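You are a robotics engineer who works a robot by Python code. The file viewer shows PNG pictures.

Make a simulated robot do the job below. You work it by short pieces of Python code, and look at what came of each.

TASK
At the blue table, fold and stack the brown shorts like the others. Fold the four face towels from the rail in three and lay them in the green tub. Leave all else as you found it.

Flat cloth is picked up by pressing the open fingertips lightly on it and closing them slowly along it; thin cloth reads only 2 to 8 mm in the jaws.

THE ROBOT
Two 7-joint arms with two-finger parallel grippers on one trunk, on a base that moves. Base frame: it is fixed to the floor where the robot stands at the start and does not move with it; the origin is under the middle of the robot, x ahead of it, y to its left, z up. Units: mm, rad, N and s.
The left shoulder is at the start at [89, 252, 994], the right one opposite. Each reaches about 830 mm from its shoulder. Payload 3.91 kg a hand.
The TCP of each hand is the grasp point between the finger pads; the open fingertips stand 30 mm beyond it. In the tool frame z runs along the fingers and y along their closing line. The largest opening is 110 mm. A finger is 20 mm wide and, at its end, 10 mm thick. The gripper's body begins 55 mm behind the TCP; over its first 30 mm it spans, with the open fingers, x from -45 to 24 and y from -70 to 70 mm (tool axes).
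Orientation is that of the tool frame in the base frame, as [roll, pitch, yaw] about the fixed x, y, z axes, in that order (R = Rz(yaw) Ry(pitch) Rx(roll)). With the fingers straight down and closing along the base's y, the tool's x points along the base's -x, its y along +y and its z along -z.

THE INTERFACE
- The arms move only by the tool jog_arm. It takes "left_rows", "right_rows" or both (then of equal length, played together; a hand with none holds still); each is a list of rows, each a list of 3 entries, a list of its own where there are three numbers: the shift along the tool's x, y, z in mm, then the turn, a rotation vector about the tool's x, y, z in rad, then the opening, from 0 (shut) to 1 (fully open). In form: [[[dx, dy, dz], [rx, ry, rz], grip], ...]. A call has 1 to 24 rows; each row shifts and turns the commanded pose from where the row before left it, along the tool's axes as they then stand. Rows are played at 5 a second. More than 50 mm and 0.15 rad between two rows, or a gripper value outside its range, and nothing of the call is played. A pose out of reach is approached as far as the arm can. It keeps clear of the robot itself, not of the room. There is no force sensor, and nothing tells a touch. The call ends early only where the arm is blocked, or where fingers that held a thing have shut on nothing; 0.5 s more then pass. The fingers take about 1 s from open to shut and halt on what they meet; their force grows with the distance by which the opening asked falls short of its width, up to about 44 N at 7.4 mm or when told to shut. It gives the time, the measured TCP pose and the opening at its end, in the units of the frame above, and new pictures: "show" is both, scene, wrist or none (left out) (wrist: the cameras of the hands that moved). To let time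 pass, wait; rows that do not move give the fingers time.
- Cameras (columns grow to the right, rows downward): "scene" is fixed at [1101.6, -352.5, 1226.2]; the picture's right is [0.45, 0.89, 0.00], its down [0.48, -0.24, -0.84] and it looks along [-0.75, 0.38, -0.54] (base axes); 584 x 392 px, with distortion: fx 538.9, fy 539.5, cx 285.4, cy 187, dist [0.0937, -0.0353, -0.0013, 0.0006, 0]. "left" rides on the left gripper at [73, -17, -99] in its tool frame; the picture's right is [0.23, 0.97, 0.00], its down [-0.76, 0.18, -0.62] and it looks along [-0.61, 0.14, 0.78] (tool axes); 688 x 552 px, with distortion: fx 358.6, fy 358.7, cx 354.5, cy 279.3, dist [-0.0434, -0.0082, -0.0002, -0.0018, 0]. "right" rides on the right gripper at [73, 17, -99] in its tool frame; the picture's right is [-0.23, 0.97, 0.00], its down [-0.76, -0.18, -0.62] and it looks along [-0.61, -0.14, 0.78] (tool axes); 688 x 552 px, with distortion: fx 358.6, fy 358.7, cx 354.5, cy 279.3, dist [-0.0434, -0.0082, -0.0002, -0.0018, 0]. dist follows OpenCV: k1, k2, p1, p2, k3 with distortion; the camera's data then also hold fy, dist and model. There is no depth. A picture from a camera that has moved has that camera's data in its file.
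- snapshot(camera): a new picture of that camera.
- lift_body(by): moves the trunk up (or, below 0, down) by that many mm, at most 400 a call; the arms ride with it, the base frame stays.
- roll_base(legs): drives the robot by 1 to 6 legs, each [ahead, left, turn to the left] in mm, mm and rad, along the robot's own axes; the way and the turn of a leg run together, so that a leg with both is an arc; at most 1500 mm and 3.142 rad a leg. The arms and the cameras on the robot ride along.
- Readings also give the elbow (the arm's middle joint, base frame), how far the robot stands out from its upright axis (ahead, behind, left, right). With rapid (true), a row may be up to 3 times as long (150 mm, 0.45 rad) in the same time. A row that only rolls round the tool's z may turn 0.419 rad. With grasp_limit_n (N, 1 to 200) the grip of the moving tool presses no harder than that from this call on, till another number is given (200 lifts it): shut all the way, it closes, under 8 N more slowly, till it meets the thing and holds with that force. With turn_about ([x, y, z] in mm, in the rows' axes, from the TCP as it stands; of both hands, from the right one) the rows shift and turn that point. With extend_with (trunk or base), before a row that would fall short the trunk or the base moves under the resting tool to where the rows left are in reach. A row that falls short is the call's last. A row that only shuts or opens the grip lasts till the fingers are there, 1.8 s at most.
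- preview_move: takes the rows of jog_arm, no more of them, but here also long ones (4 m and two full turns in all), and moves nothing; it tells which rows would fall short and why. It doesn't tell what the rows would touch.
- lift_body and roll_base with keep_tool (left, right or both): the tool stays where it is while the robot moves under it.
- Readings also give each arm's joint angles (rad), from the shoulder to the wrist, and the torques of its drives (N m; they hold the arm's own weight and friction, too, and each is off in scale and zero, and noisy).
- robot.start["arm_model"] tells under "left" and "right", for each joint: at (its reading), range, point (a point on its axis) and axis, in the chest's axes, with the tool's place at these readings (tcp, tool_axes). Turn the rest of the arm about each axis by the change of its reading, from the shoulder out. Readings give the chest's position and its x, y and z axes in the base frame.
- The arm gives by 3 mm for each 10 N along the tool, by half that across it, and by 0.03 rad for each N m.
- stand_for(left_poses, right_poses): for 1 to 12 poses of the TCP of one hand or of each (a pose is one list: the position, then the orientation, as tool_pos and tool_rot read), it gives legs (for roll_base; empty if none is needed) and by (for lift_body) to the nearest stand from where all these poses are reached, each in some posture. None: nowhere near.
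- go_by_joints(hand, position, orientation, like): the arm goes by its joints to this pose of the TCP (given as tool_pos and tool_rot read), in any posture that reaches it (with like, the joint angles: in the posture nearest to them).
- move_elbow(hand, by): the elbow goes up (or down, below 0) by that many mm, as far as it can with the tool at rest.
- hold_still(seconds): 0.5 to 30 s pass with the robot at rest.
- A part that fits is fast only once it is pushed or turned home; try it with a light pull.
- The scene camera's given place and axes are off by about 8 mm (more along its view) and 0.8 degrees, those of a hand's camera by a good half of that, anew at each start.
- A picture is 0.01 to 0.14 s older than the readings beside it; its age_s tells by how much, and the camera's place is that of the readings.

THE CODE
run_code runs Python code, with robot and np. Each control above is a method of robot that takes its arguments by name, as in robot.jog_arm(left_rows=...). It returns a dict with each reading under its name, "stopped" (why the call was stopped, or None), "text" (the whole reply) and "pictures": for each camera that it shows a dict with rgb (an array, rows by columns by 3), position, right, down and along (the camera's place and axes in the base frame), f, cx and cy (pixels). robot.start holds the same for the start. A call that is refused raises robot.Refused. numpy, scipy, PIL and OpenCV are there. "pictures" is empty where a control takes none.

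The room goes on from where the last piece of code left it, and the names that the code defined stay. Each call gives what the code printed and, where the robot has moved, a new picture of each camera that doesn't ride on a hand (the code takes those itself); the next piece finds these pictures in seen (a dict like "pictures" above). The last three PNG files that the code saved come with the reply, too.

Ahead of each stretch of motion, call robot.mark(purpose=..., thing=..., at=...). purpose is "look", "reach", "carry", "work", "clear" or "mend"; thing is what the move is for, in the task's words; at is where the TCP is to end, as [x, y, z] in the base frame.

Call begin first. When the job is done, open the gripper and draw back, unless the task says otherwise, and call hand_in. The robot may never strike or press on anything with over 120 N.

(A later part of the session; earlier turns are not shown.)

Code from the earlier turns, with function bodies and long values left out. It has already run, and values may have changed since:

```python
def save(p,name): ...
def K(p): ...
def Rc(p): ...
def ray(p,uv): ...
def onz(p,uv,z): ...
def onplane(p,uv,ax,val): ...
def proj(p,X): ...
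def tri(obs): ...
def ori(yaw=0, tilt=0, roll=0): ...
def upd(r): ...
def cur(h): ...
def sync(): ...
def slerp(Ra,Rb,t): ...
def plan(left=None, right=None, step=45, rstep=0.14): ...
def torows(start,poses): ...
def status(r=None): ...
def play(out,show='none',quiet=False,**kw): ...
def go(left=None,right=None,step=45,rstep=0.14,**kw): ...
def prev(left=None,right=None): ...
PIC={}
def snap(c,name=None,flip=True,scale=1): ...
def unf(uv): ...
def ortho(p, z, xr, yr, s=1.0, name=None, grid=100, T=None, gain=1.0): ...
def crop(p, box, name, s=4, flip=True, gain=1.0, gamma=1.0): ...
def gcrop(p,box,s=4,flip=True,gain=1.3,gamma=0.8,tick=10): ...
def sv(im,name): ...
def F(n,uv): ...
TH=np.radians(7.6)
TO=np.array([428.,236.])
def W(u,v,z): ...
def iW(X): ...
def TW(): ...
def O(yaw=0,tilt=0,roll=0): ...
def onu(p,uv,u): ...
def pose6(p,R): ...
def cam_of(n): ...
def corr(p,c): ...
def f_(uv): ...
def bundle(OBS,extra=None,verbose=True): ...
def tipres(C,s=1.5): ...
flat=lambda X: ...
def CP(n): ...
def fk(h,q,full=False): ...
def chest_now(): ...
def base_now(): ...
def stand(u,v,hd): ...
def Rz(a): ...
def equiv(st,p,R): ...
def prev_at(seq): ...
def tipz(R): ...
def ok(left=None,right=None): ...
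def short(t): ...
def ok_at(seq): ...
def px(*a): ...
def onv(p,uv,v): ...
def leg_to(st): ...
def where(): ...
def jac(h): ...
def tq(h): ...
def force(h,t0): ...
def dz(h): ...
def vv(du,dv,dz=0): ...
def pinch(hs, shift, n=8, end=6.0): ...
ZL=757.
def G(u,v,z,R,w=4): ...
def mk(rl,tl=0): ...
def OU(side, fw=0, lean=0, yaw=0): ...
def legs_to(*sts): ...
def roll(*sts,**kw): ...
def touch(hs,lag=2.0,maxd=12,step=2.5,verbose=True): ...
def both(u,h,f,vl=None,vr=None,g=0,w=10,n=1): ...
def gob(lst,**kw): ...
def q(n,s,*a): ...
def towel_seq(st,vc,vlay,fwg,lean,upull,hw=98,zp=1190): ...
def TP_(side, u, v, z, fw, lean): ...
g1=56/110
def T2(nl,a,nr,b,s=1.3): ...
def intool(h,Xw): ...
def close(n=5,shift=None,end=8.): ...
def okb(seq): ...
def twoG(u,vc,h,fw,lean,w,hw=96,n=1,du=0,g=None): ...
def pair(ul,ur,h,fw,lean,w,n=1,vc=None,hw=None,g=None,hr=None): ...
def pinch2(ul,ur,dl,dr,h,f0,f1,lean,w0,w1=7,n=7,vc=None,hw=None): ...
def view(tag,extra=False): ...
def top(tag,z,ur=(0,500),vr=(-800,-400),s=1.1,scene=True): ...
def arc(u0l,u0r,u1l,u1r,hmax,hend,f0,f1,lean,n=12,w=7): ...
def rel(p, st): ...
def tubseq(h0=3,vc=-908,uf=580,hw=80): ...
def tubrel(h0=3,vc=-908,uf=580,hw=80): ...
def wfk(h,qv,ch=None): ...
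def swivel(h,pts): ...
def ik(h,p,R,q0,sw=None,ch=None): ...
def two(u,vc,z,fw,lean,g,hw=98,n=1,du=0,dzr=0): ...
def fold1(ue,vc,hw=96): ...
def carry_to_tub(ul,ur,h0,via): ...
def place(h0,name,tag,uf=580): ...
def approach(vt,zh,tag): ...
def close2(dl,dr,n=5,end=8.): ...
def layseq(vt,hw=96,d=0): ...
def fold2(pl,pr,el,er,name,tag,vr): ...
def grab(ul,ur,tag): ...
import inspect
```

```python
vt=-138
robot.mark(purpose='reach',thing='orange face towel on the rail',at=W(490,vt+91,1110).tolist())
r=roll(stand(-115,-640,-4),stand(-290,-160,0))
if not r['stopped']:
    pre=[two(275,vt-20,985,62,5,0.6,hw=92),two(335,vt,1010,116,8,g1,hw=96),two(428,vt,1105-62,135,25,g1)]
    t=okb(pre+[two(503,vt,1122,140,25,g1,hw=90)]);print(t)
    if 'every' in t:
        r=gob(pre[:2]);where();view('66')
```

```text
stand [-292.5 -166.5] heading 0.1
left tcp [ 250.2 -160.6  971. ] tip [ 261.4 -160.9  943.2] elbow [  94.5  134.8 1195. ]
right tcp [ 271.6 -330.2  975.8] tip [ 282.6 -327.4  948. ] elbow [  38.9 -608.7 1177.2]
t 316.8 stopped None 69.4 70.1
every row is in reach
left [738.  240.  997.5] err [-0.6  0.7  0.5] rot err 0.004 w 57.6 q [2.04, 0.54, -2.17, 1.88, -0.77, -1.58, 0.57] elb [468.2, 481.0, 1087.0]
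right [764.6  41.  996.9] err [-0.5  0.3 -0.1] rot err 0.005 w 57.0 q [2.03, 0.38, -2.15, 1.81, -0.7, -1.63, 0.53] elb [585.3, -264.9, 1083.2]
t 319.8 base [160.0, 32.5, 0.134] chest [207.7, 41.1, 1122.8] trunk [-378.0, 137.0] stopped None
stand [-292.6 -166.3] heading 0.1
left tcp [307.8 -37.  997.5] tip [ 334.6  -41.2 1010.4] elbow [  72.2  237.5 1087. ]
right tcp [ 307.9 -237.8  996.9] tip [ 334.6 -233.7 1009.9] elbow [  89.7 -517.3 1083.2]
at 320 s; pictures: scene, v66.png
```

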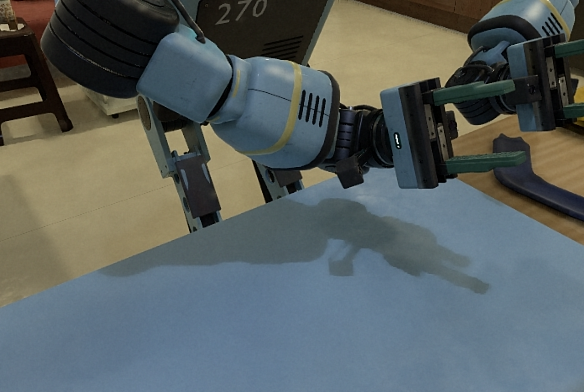

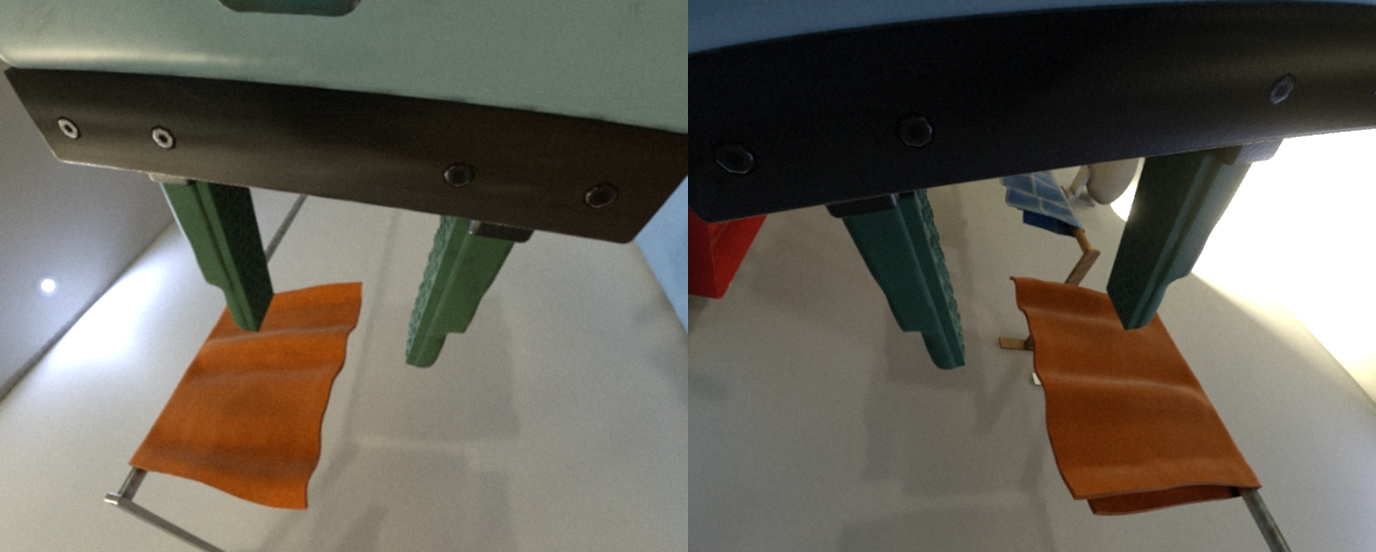

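```python
print('left corner',T2('L66',(307,508),'R66',(322,277),1))
print('right corner',T2('L66',(360,282),'R66',(387,499),1))
print('back right', onv(CP('R66'),q('',1,(406,515)),-255))
print('blue towel', onu(CP('R66'),q('',1,(318,205),(390,228)),490))
sv(np.hstack([gcrop(PIC['L66'],(100,240,420,552),2.4,tick=20),gcrop(PIC['R66'],(280,240,600,552),2.4,tick=20)]),'a')
```

```text
left corner (array([ 499.6,  -19. , 1106.3]), [array([7.9, 3. ]), array([ 5.2, -1. ])])
right corner (array([ 491.1, -254.2, 1102.8]), [array([4.3, 1.4]), array([ 7.4, -1.7])])
back right [[ 545.  -255.  1160.2]]
blue towel [[ 490.   135.4 1135.6]
 [ 490.   121.5 1260.1]]
at 320 s; pictures: a.png
```

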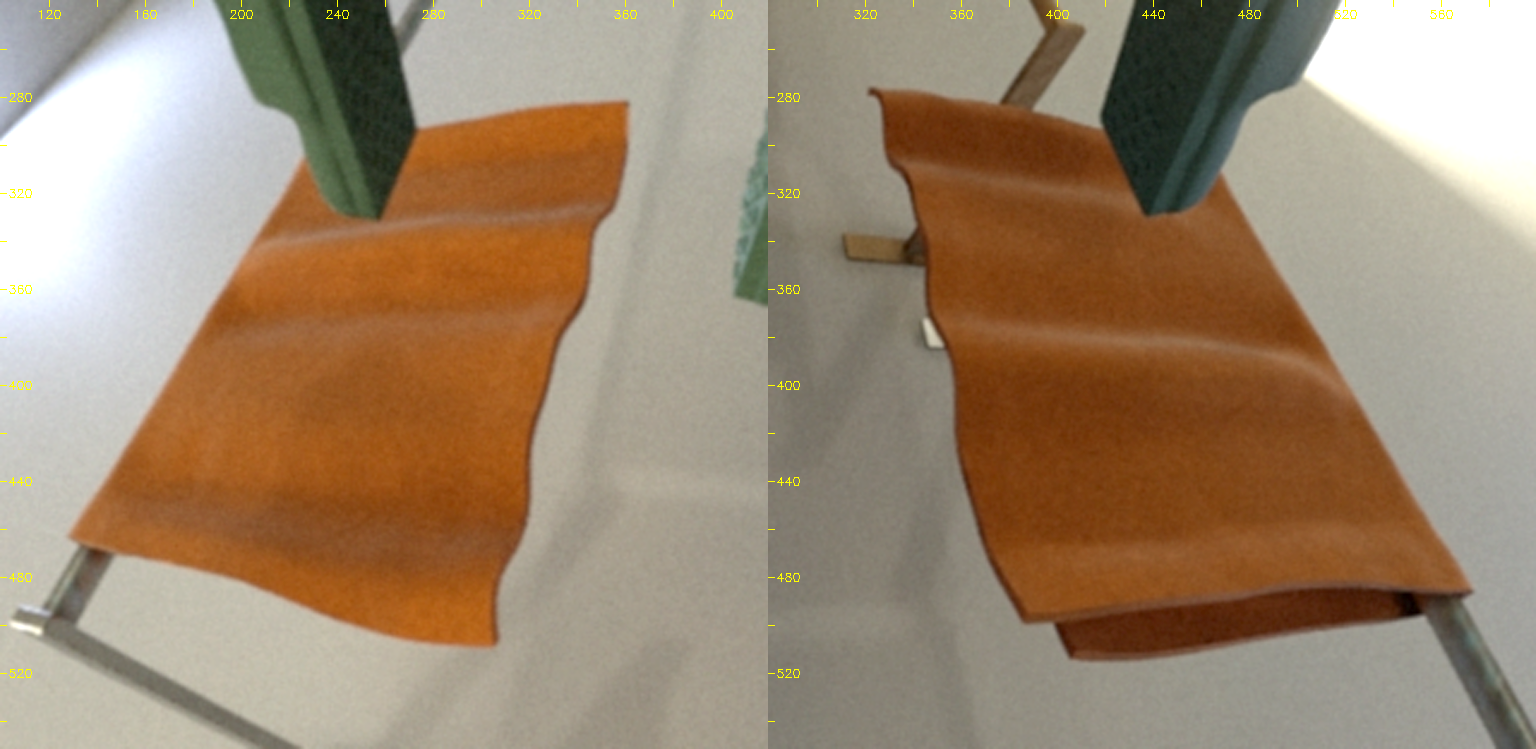

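```python
vt=-137;zh=1105
seq=[two(428,vt,zh-62,135,25,g1),two(470,vt,zh-23,140,25,g1,hw=91,du=-4),two(505,vt,zh+16,140,25,g1,hw=91,du=-6)]
t=okb(seq);print(t)
if 'every' in t:
    r=gob(seq,step=32);where();view('67')
```

```text
every row is in reach
left [ 915.2  267.7 1100.7] err [-0.4  0.3  0.5] rot err 0.002 w 57.6 q [2.01, 0.23, -2.1, 0.71, -1.34, -1.18, 1.31] elb [511.1, 386.9, 1077.0]
right [ 936.1   62.1 1101.3] err [-1.   1.   1.1] rot err 0.004 w 57.0 q [2.01, 0.13, -2.12, 0.7, -1.26, -1.17, 1.23] elb [588.9, -181.2, 1078.1]
t 322.0 base [160.0, 32.5, 0.134] chest [207.6, 41.2, 1123.1] trunk [-378.0, 137.0] stopped None
stand [-292.6 -166.3] heading 0.1
left tcp [ 487.1  -33.  1100.7] tip [ 504.6  -45.7 1121.5] elbow [ 102.3  138.6 1077. ]
right tcp [ 480.6 -239.6 1101.3] tip [ 498.1 -226.8 1122.1] elbow [ 104.3 -434.8 1078.1]
at 322 s; pictures: scene, v67.png
```

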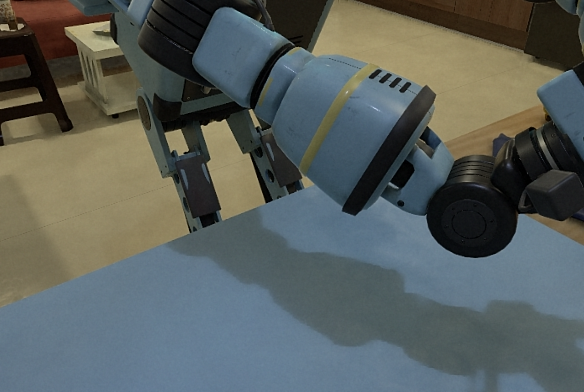

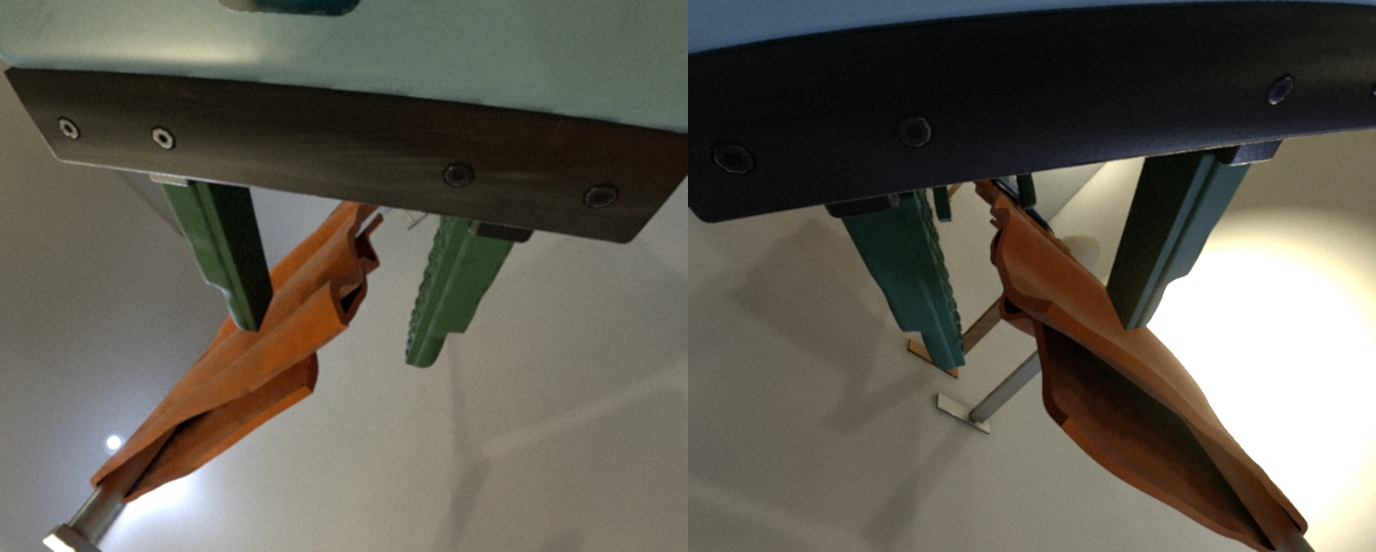

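```python
X,e=T2('L66',(307,508),'L67',(346,325),1);print(X,e,intool('left',X))
X,e=T2('R66',(387,499),'R67',(364,305),1);print(X,e,intool('right',X))
X,e=T2('R66',(406,515),'R67',(372,425),1);print(X,e,intool('right',X))
for v in (-19,-25): X=onv(CP('L67'),q('',1,(310,392)),v)[0];print(X,intool('left',X))
sv(np.hstack([gcrop(PIC['L67'],(200,180,460,440),3,tick=20),gcrop(PIC['R67'],(230,180,490,440),3,tick=20)]),'a')
```

```text
[ 496.5  -16.7 1099. ] [array([ 2.2, -0.3]), array([-4.9,  1.8])] [16.8 -8.3 -2.6]
[ 483.2 -255.2 1102.3] [array([2.1, 0.4]), array([-5. , -1.8])] [15.2  1.3 -4.5]
[ 509.8 -260.9 1132.4] [array([2.6, 1. ]), array([-6. , -2.9])] [37.4  2.3 29.4]
[ 509.7  -19.  1131.4] [28.8  2.5 28.5]
[ 512.7  -25.  1136.8] [26.   3.6 36.6]
at 322 s; pictures: a.png
```

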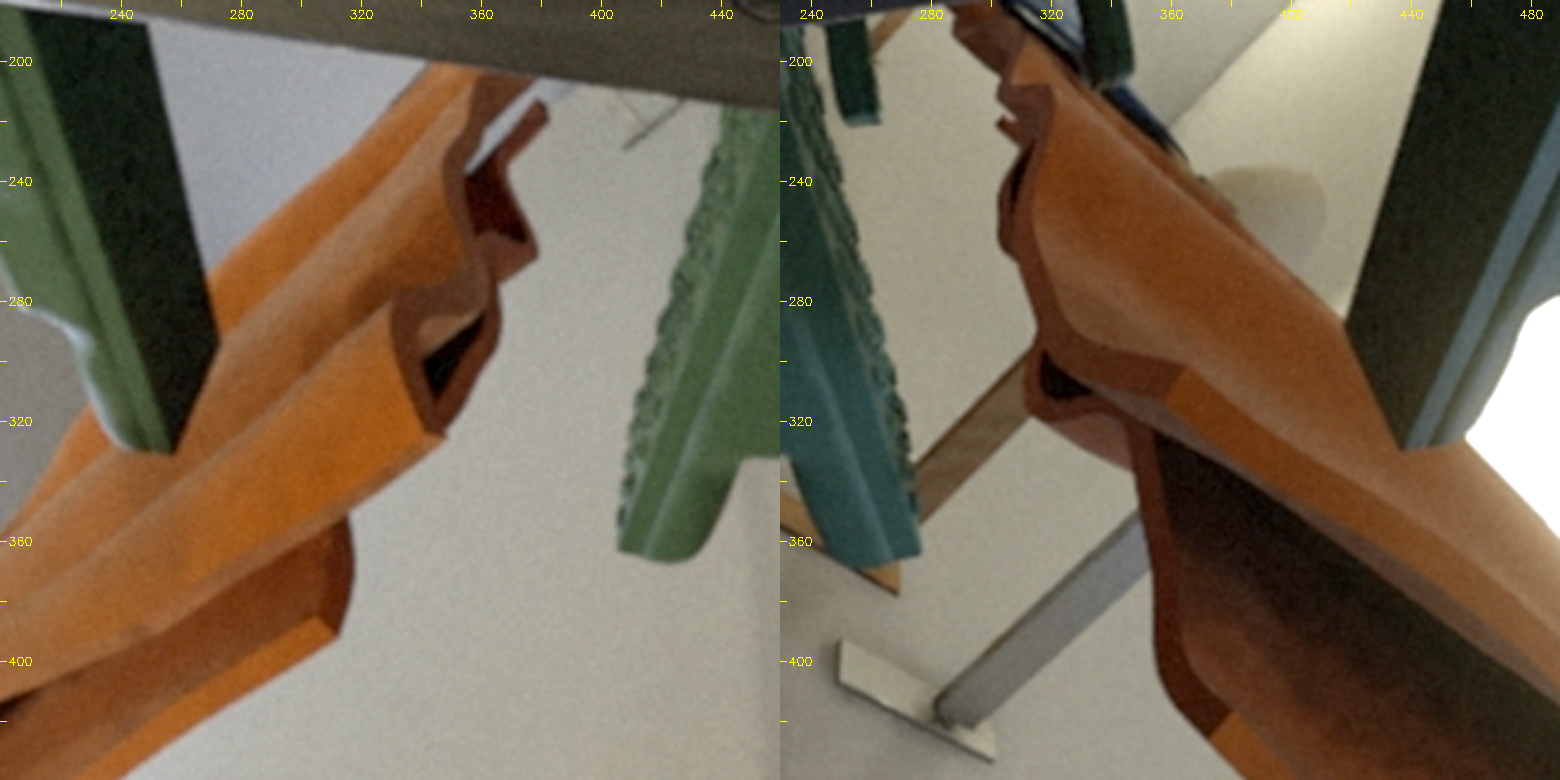

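```python
r=close2(-5,-5);view('68')
```

```text
left [ 911.8  267.9 1096.1] err [-0.7  0.9 -0.2] rot err 0.003 w 2.6 q [2.0, 0.25, -2.1, 0.74, -1.34, -1.19, 1.3] elb [509.9, 391.0, 1075.9]
right [ 933.6   61.5 1096.7] err [-0.3  0.8  0.4] rot err 0.000 w 2.6 q [2.01, 0.14, -2.12, 0.72, -1.26, -1.18, 1.22] elb [589.0, -184.2, 1075.9]
t 325.4 base [160.0, 32.5, 0.134] chest [207.7, 41.2, 1123.1] trunk [-378.0, 137.0] stopped None
at 326 s; pictures: scene, v68.png
```

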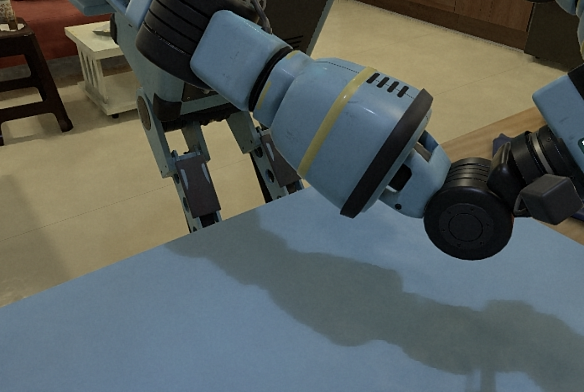

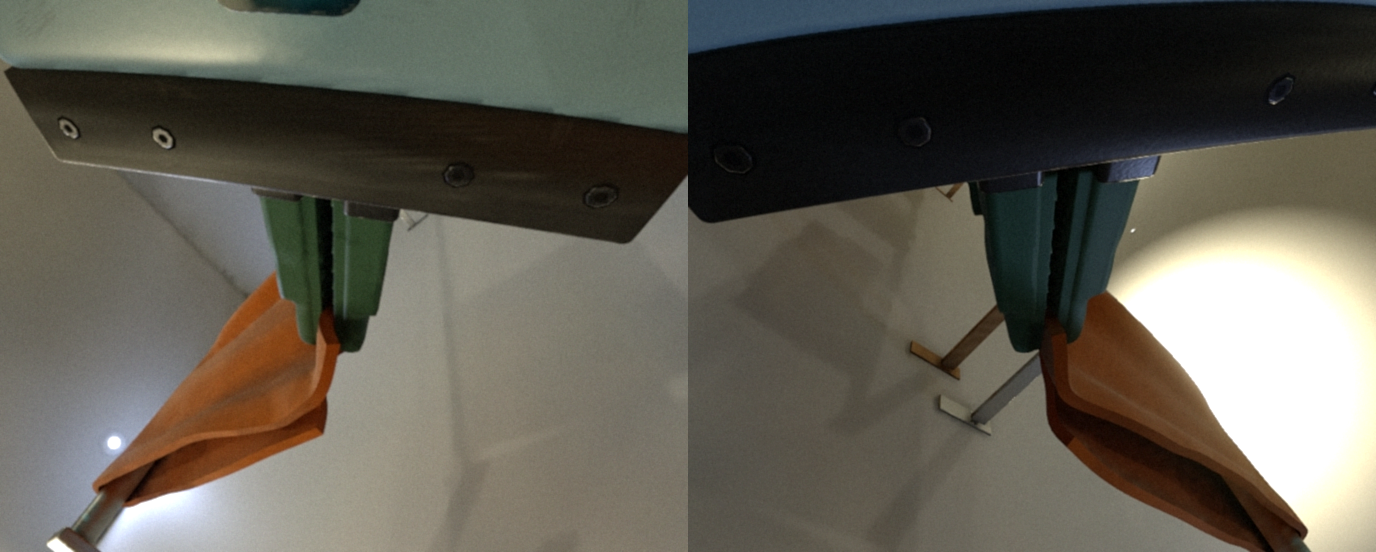

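```python
VT=-166
seq=[two(410,vt,1145,122,25,0,hw=95),two(295,vt-8,1188,95,25,0,hw=96),two(165,VT,1205,60,25,0,hw=96)]
t=okb(seq);print(t)
if 'every' in t:
    robot.mark(purpose='carry',thing='orange face towel',at=W(165,-380+96,1205).tolist())
    r=gob(seq,step=33,rstep=.12);where()
    if not r['stopped'] and min(r['left_width'],r['right_width'])>1.8:
        r=roll(stand(-286,-384,0))
    view('69')
```

```text
every row is in reach
left [ 575.5  198.7 1218.7] err [-0.3  0.8  0.1] rot err 0.002 w 2.6 q [2.78, 0.89, -1.55, 2.37, 1.28, -1.12, -0.1] elb [337.0, 553.8, 1264.1]
right [ 604.   -17.3 1218.4] err [-0.5  0.3 -0.2] rot err 0.006 w 2.6 q [2.74, 0.9, -1.52, 2.37, 1.28, -1.13, -0.11] elb [467.2, -422.0, 1258.0]
t 329.0 base [160.0, 32.5, 0.134] chest [207.6, 41.1, 1122.9] trunk [-378.0, 137.0] stopped None
stand [-292.6 -166.3] heading 0.1
left tcp [ 141.3  -56.5 1218.7] tip [ 164.8  -69.2 1205.2] elbow [ -48.2  327.  1264.1]
right tcp [ 141.  -274.4 1218.4] tip [ 164.5 -261.6 1205. ] elbow [ -48.2 -657.4 1258. ]
stand [-289.9 -380.6] heading -0.3
left tcp [ 147.8 -272.9 1218.8] tip [ 171.4 -285.7 1205.3] elbow [ -41.7  110.6 1264. ]
right tcp [ 147.5 -490.9 1218.1] tip [ 171.1 -478.2 1204.7] elbow [ -42.3 -875.  1258. ]
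t 331.9 stopped None 2.6 2.6
at 333 s; pictures: scene, v69.png
```

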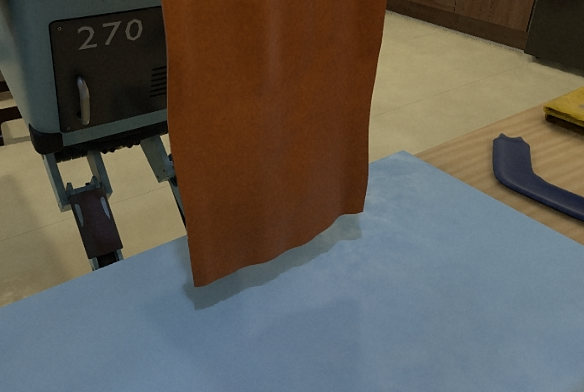

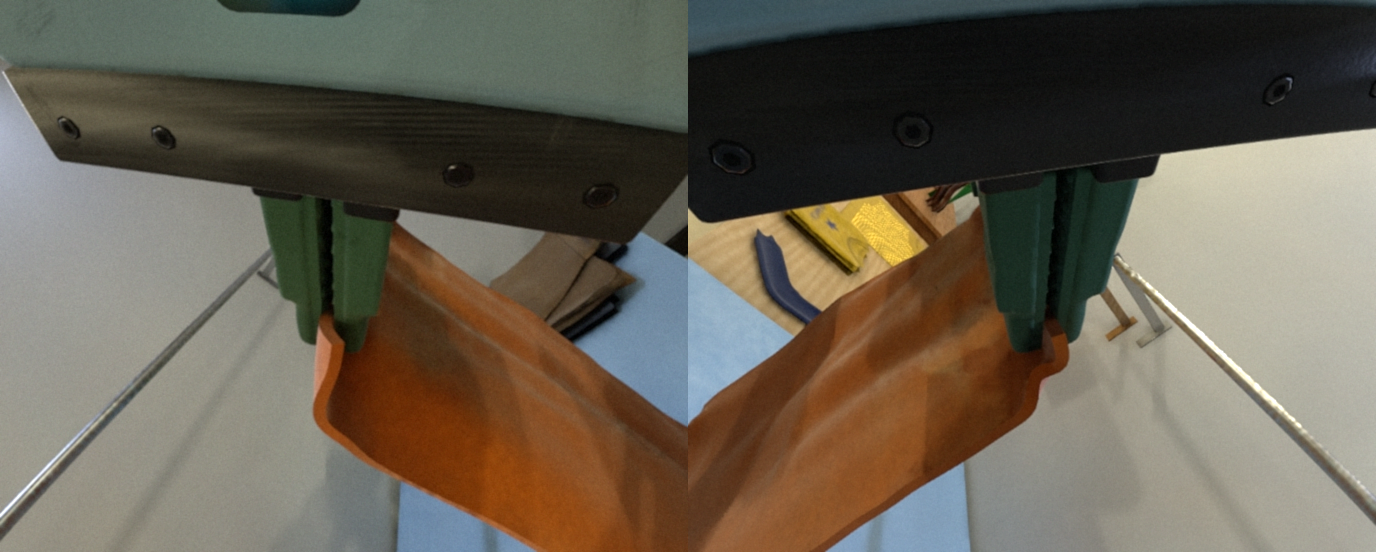

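```python
p=CP('S69')
print(onv(p,np.array([[193,286.]]),-382-120),onv(p,np.array([[363,211.]]),-382+120))
print(onu(p,np.array([[193,286.],[363,211.]]),185))
sv(np.hstack([gcrop(PIC['S59'],(0,0,584,392),1.4,flip=False,tick=20),gcrop(PIC['S69'],(0,0,584,392),1.4,flip=False,tick=20)]),'a')
```

```text
[[ 151.8 -502.   808.9]] [[ 164.9 -262.   824.4]]
[[ 185.  -515.1  840.9]
 [ 185.  -281.6  843.6]]
at 333 s; pictures: a.png
```

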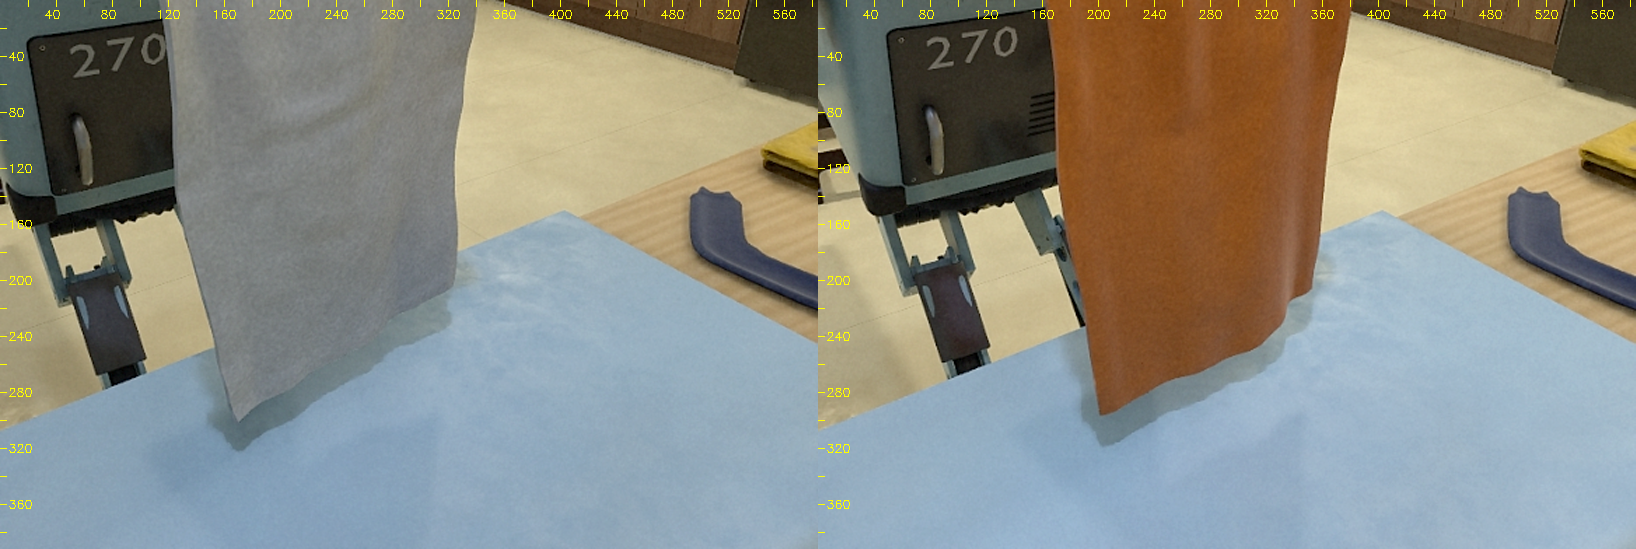

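```python
VT=-382
seq=layseq(VT,d=14)
t=okb(seq);print(t)
if 'every' in t:
    robot.mark(purpose='work',thing='orange face towel',at=seq[-1][0][0].tolist())
    r=gob(seq,step=28,rstep=0.12);where();view('70');top('70',760,(50,550),(-580,-180),1.2)
```

```text
every row is in reach
left [912.5  23.8 901.7] err [-0.7 -1.2 -0.3] rot err 0.002 w 2.6 q [1.95, 0.41, -1.56, 1.09, 1.48, -0.73, -1.02] elb [525.8, 224.0, 1071.9]
right [ 941.2 -190.9  906.4] err [-0.7 -0.4  0.4] rot err 0.004 w 2.6 q [1.96, 0.41, -1.57, 1.08, 1.5, -0.73, -1.05] elb [619.0, -484.1, 1076.1]
t 340.4 base [191.1, -179.9, 0.127] chest [242.6, -173.2, 1121.8] trunk [-378.0, 137.0] stopped None
stand [-289.8 -380.9] heading -0.3
left tcp [ 452.2 -274.4  901.7] tip [ 468.1 -287.1  879.7] elbow [  95.4  -24.8 1071.9]
right tcp [ 452.2 -491.   906.4] tip [ 468.1 -478.3  884.4] elbow [  94.1 -739.  1076.1]
at 341 s; pictures: scene, v70.png, t70.png
```

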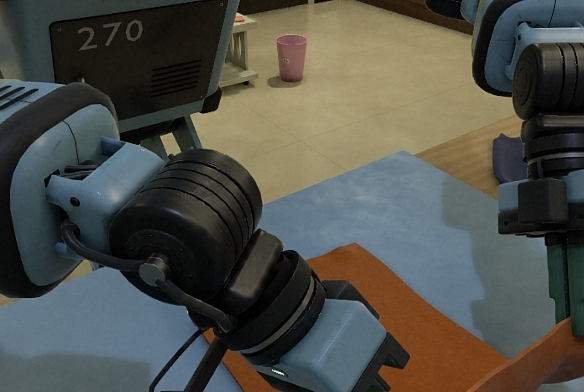

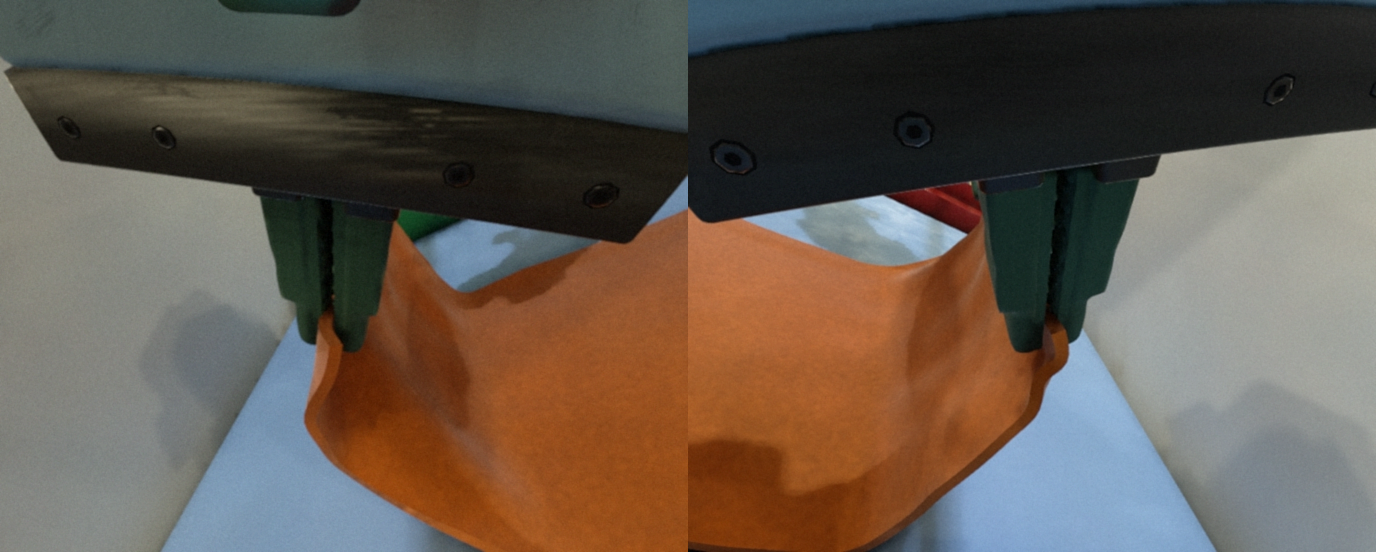

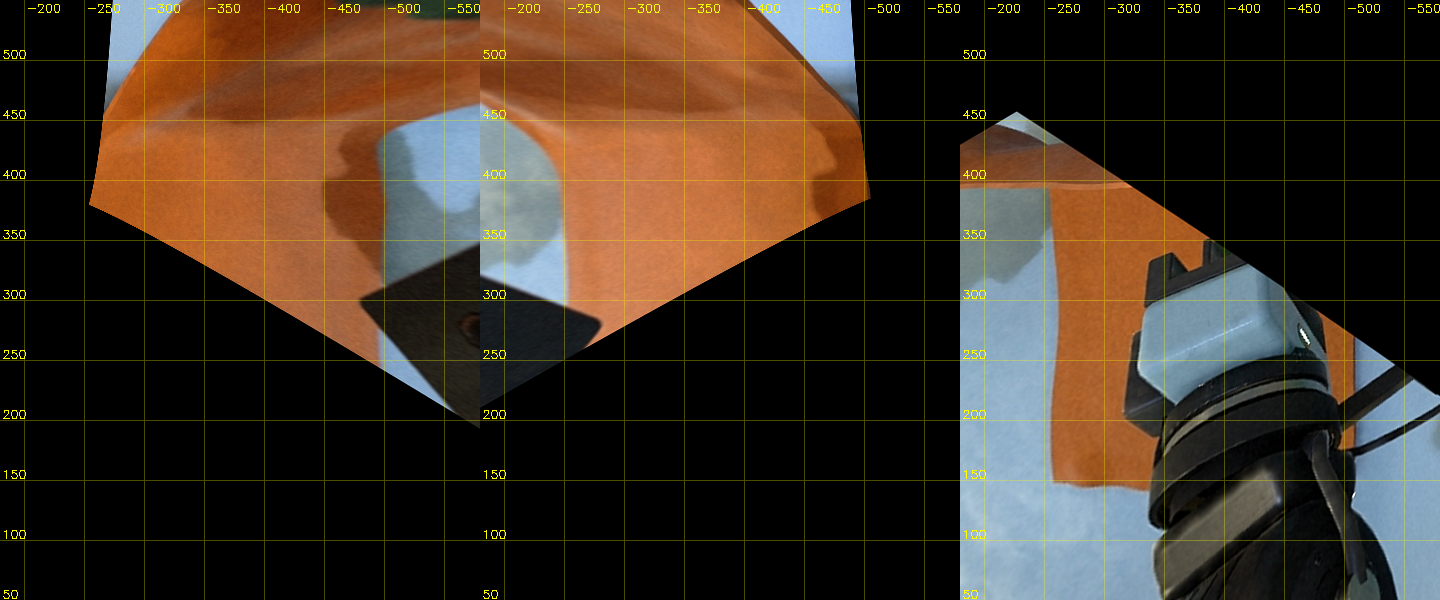

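```python
VT=-377
f,rel_=fold1(334,VT)
t=okb(f+rel_);print(t)
if 'every' in t:
    robot.mark(purpose='work',thing='orange face towel',at=f[-1][0][0].tolist())
    r=gob(f,step=25)
    if not r['stopped']:
        robot.mark(purpose='reach',thing='near end of the orange face towel',at=G(175,VT+105,ZL,OU('left',5,8))[0].tolist())
        r=gob(rel_,step=35)
        if not r['stopped']:
            b,a=base_now(); r=roll((b+vv(108,0),a),keep_tool='both')
    view('71');top('71',763,(50,550),(-580,-180),1.2)
```

```text
every row is in reach
left [779.8  11.8 803.4] err [-0.5 -0.5  0.3] rot err 0.006 w 2.6 q [1.8, 0.66, -1.68, 1.64, 1.02, -0.66, -0.49] elb [471.9, 292.0, 1035.0]
right [ 807.8 -203.3  807.6] err [-1.2 -0.2  0.5] rot err 0.004 w 2.6 q [1.84, 0.63, -1.73, 1.64, 1.02, -0.65, -0.45] elb [590.0, -556.2, 1044.1]
t 343.3 base [191.1, -179.9, 0.127] chest [242.4, -173.1, 1123.0] trunk [-378.0, 137.0] stopped None
left [671.7 -10.4 901.9] err [-0.8 -0.8 -0.1] rot err 0.006 w 59.8 q [2.09, 0.62, -1.67, 1.88, 1.51, -1.29, -0.3] elb [490.9, 284.0, 1115.1]
right [ 698.8 -211.2  905.9] err [-0.5 -1.  -0.1] rot err 0.004 w 59.5 q [2.13, 0.59, -1.71, 1.87, 1.54, -1.26, -0.3] elb [603.0, -542.0, 1127.1]
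t 345.4 base [191.0, -180.0, 0.127] chest [242.3, -173.2, 1122.2] trunk [-378.0, 137.0] stopped None
stand [-178.3 -382.5] heading 0.2
left tcp [ 211.7 -276.3  901.7] tip [ 214.8 -281.5  872.3] elbow [ 163.6   61.9 1120.1]
right tcp [ 211.4 -479.   906.1] tip [ 214.5 -473.7  876.7] elbow [ 166.2 -817.  1131. ]
t 348.0 stopped None 59.8 59.5
at 348 s; pictures: scene, v71.png, t71.png
```

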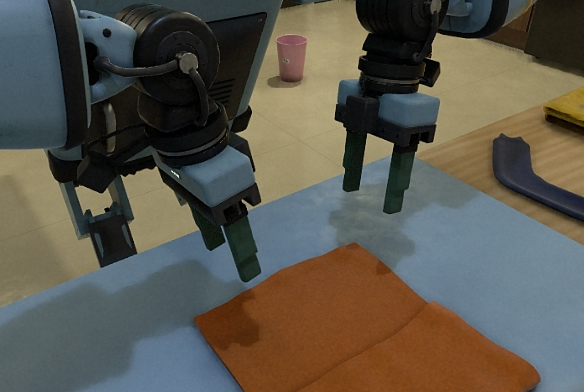

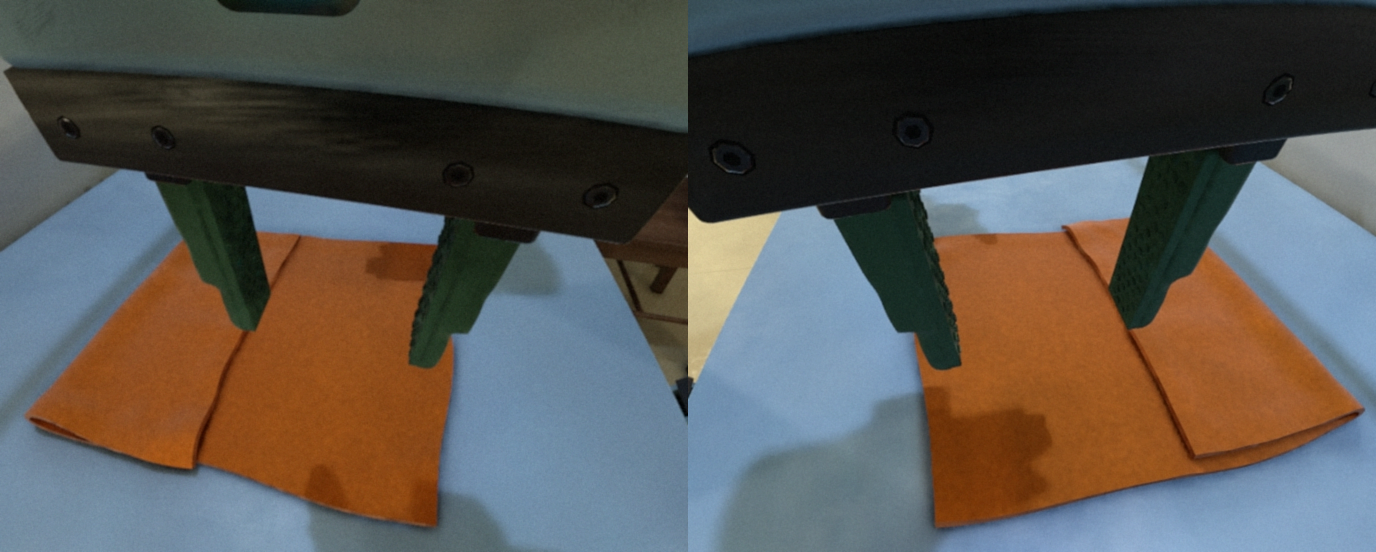

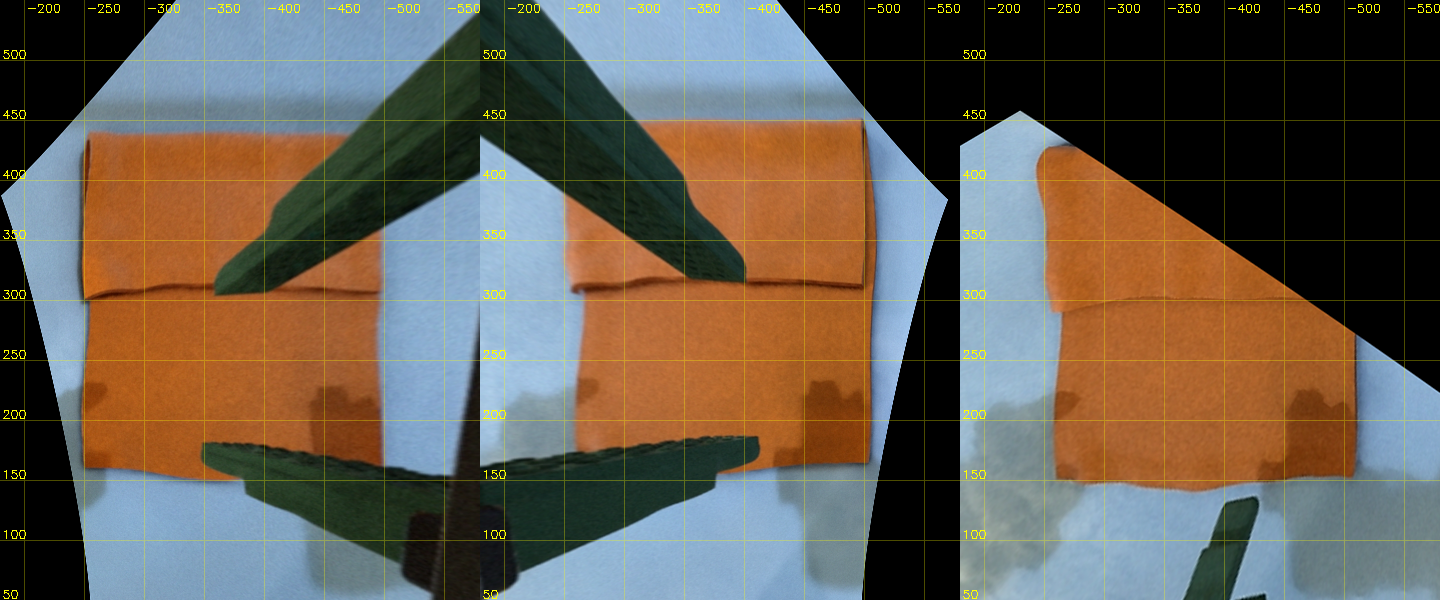

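```python
VT=-377;HW=105
robot.mark(purpose='reach',thing='near end of the orange face towel',at=G(175,VT+105,ZL,OU('left',5,8))[0].tolist())
print(fold2(175,179,396,403,'orange face towel','72',(-580,-180)))
```

```text
every row is in reach
{'left': (0, 1.9), 'right': (0, 2.5)}
left [644.9  -5.3 789.9] err [-1.3 -0.2  2. ] rot err 0.006 w 7.0 q [1.89, 0.68, -1.89, 2.29, 0.99, -1.24, 0.16] elb [580.0, 312.8, 1054.1]
right [ 677.1 -221.   795.5] err [-1.9 -0.   3.6] rot err 0.007 w 7.4 q [1.94, 0.64, -1.91, 2.28, 1.02, -1.21, 0.16] elb [701.1, -543.9, 1065.0]
t 356.5 base [301.6, -166.8, 0.136] chest [349.6, -158.1, 1123.0] trunk [-378.0, 136.0] stopped None
left [866.7  24.5 810.9] err [-0.3  0.1  1.1] rot err 0.002 w 3.8 q [1.89, 0.2, -1.66, 0.81, 1.86, -1.59, -0.96] elb [653.8, 174.1, 1051.0]
right [ 903.  -192.4  814.2] err [ 0.2 -1.3  0.4] rot err 0.007 w 7.0 q [1.9, 0.15, -1.68, 0.72, 1.88, -1.6, -0.99] elb [727.9, -383.1, 1054.1]
t 360.0 base [301.6, -166.8, 0.136] chest [350.4, -158.1, 1123.0] trunk [-378.0, 136.0] stopped None
left [875.5  11.3 858. ] err [-0.2  0.5  0.2] rot err 0.005 w 55.7 q [2.05, 0.36, -1.74, 1.3, 1.65, -1.33, -0.64] elb [641.9, 226.1, 1100.1]
right [ 908.2 -176.4  861. ] err [ 0.5 -0.6 -0.8] rot err 0.005 w 55.7 q [2.07, 0.32, -1.77, 1.24, 1.7, -1.31, -0.67] elb [732.8, -439.0, 1106.9]
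t 361.6 base [301.7, -166.8, 0.136] chest [351.1, -158.1, 1123.3] trunk [-378.0, 136.0] stopped None
stand [-178.5 -382.6] heading 0.2
left tcp [ 413.9 -281.9  858. ] tip [ 413.8 -284.6  828.1] elbow [ 210.7  -38.1 1100.1]
right tcp [ 421.4 -472.3  861. ] tip [ 421.3 -469.6  831.1] elbow [ 212.8 -709.4 1106.9]
True
at 362 s; pictures: scene, v72b.png, v72.png, t72.png
```

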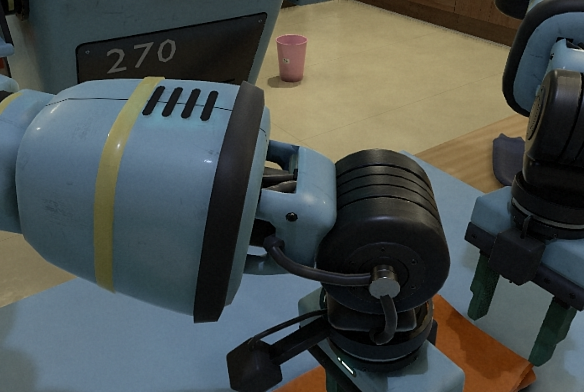

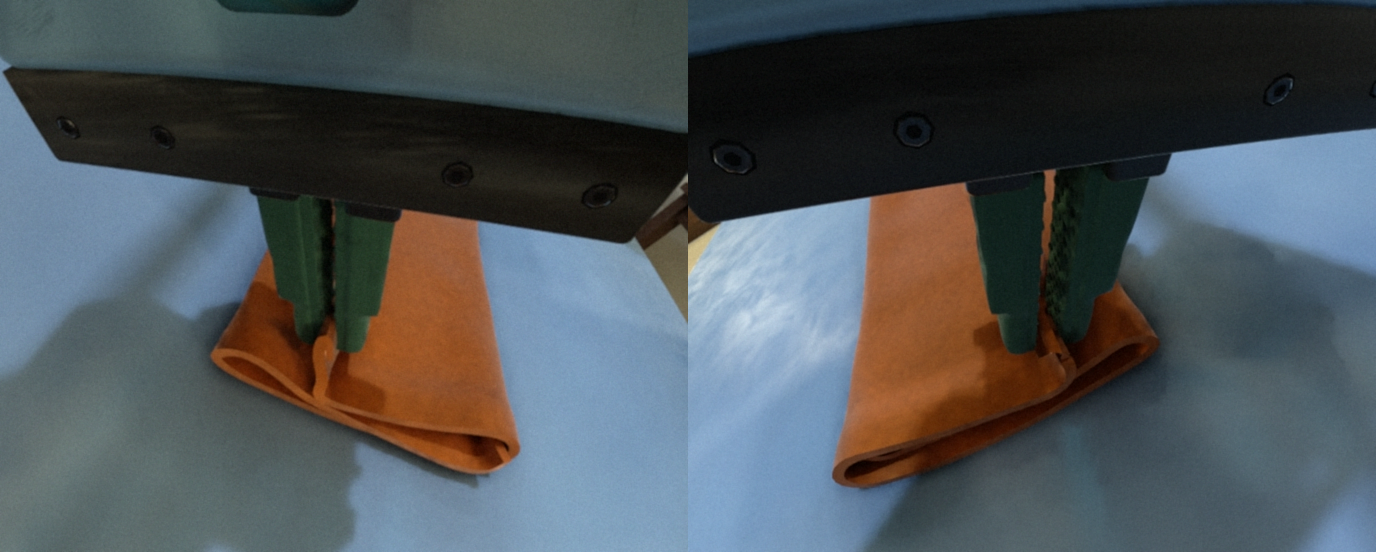

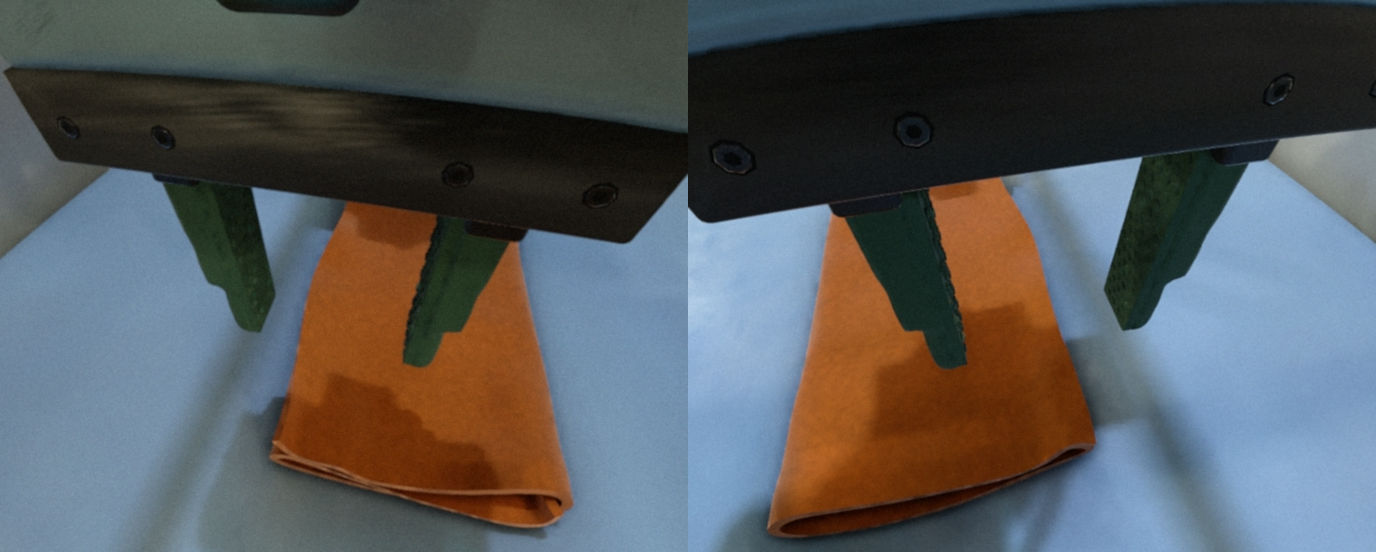

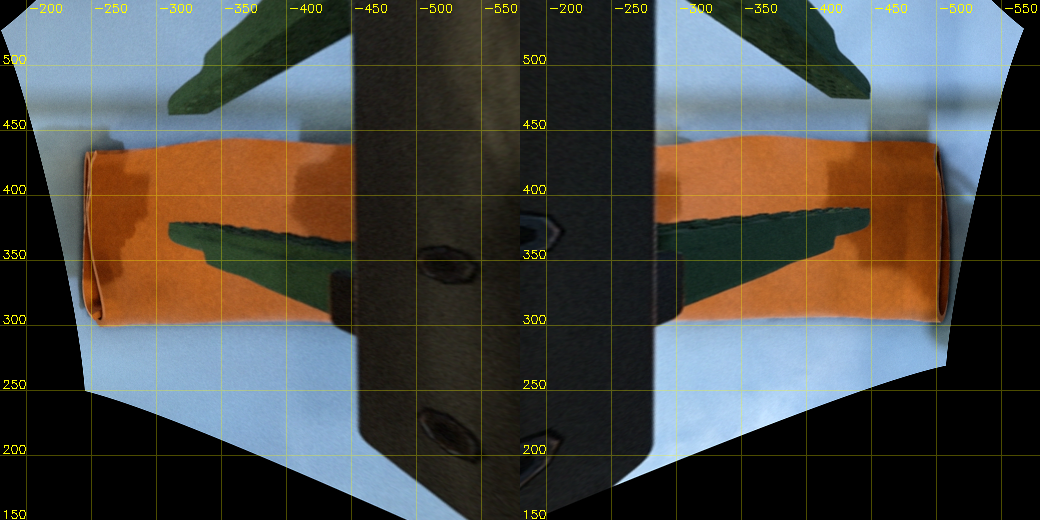

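```python
VT=-376;HW=84
robot.mark(purpose='reach',thing='folded orange face towel',at=G(416,VT+HW,ZL,OU('left',-10,3))[0].tolist())
okg=grab(416,422,'73');print(okg)
```

```text
every row is in reach
{'left': (0, 1.7), 'right': (0, 1.3)}
left [866.6   1.  793. ] err [-0.5 -0.6  4.3] rot err 0.010 w 9.3 q [1.91, 0.2, -1.75, 0.95, 1.77, -1.44, -0.83] elb [655.1, 172.0, 1056.0]
right [ 896.2 -167.2  797. ] err [0.5 0.1 4.3] rot err 0.007 w 9.0 q [1.92, 0.13, -1.78, 0.86, 1.81, -1.45, -0.87] elb [728.9, -379.2, 1060.0]
t 365.6 base [301.6, -166.8, 0.136] chest [349.2, -158.6, 1124.2] trunk [-378.0, 136.0] stopped None
True
at 366 s; pictures: scene, v73.png
```

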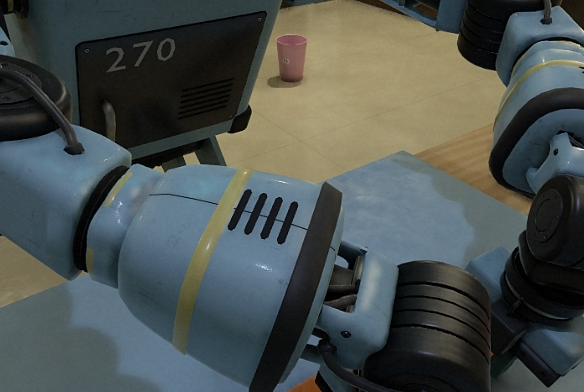

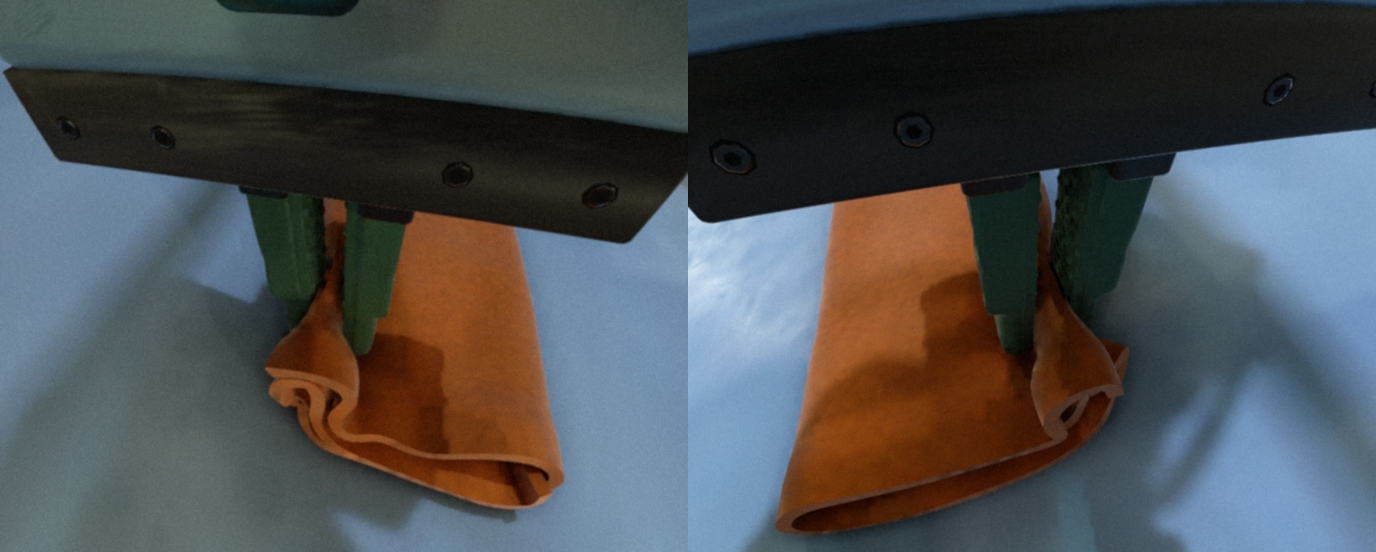

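```python
sv(np.vstack([np.hstack([gcrop(PIC['L63'],(220,220,600,552),2,tick=20),gcrop(PIC['R63'],(80,220,460,552),2,tick=20)]),np.hstack([gcrop(PIC['L73'],(220,220,600,552),2,tick=20),gcrop(PIC['R73'],(80,220,460,552),2,tick=20)])]),'a')
```

```text
at 366 s; pictures: a.png
```

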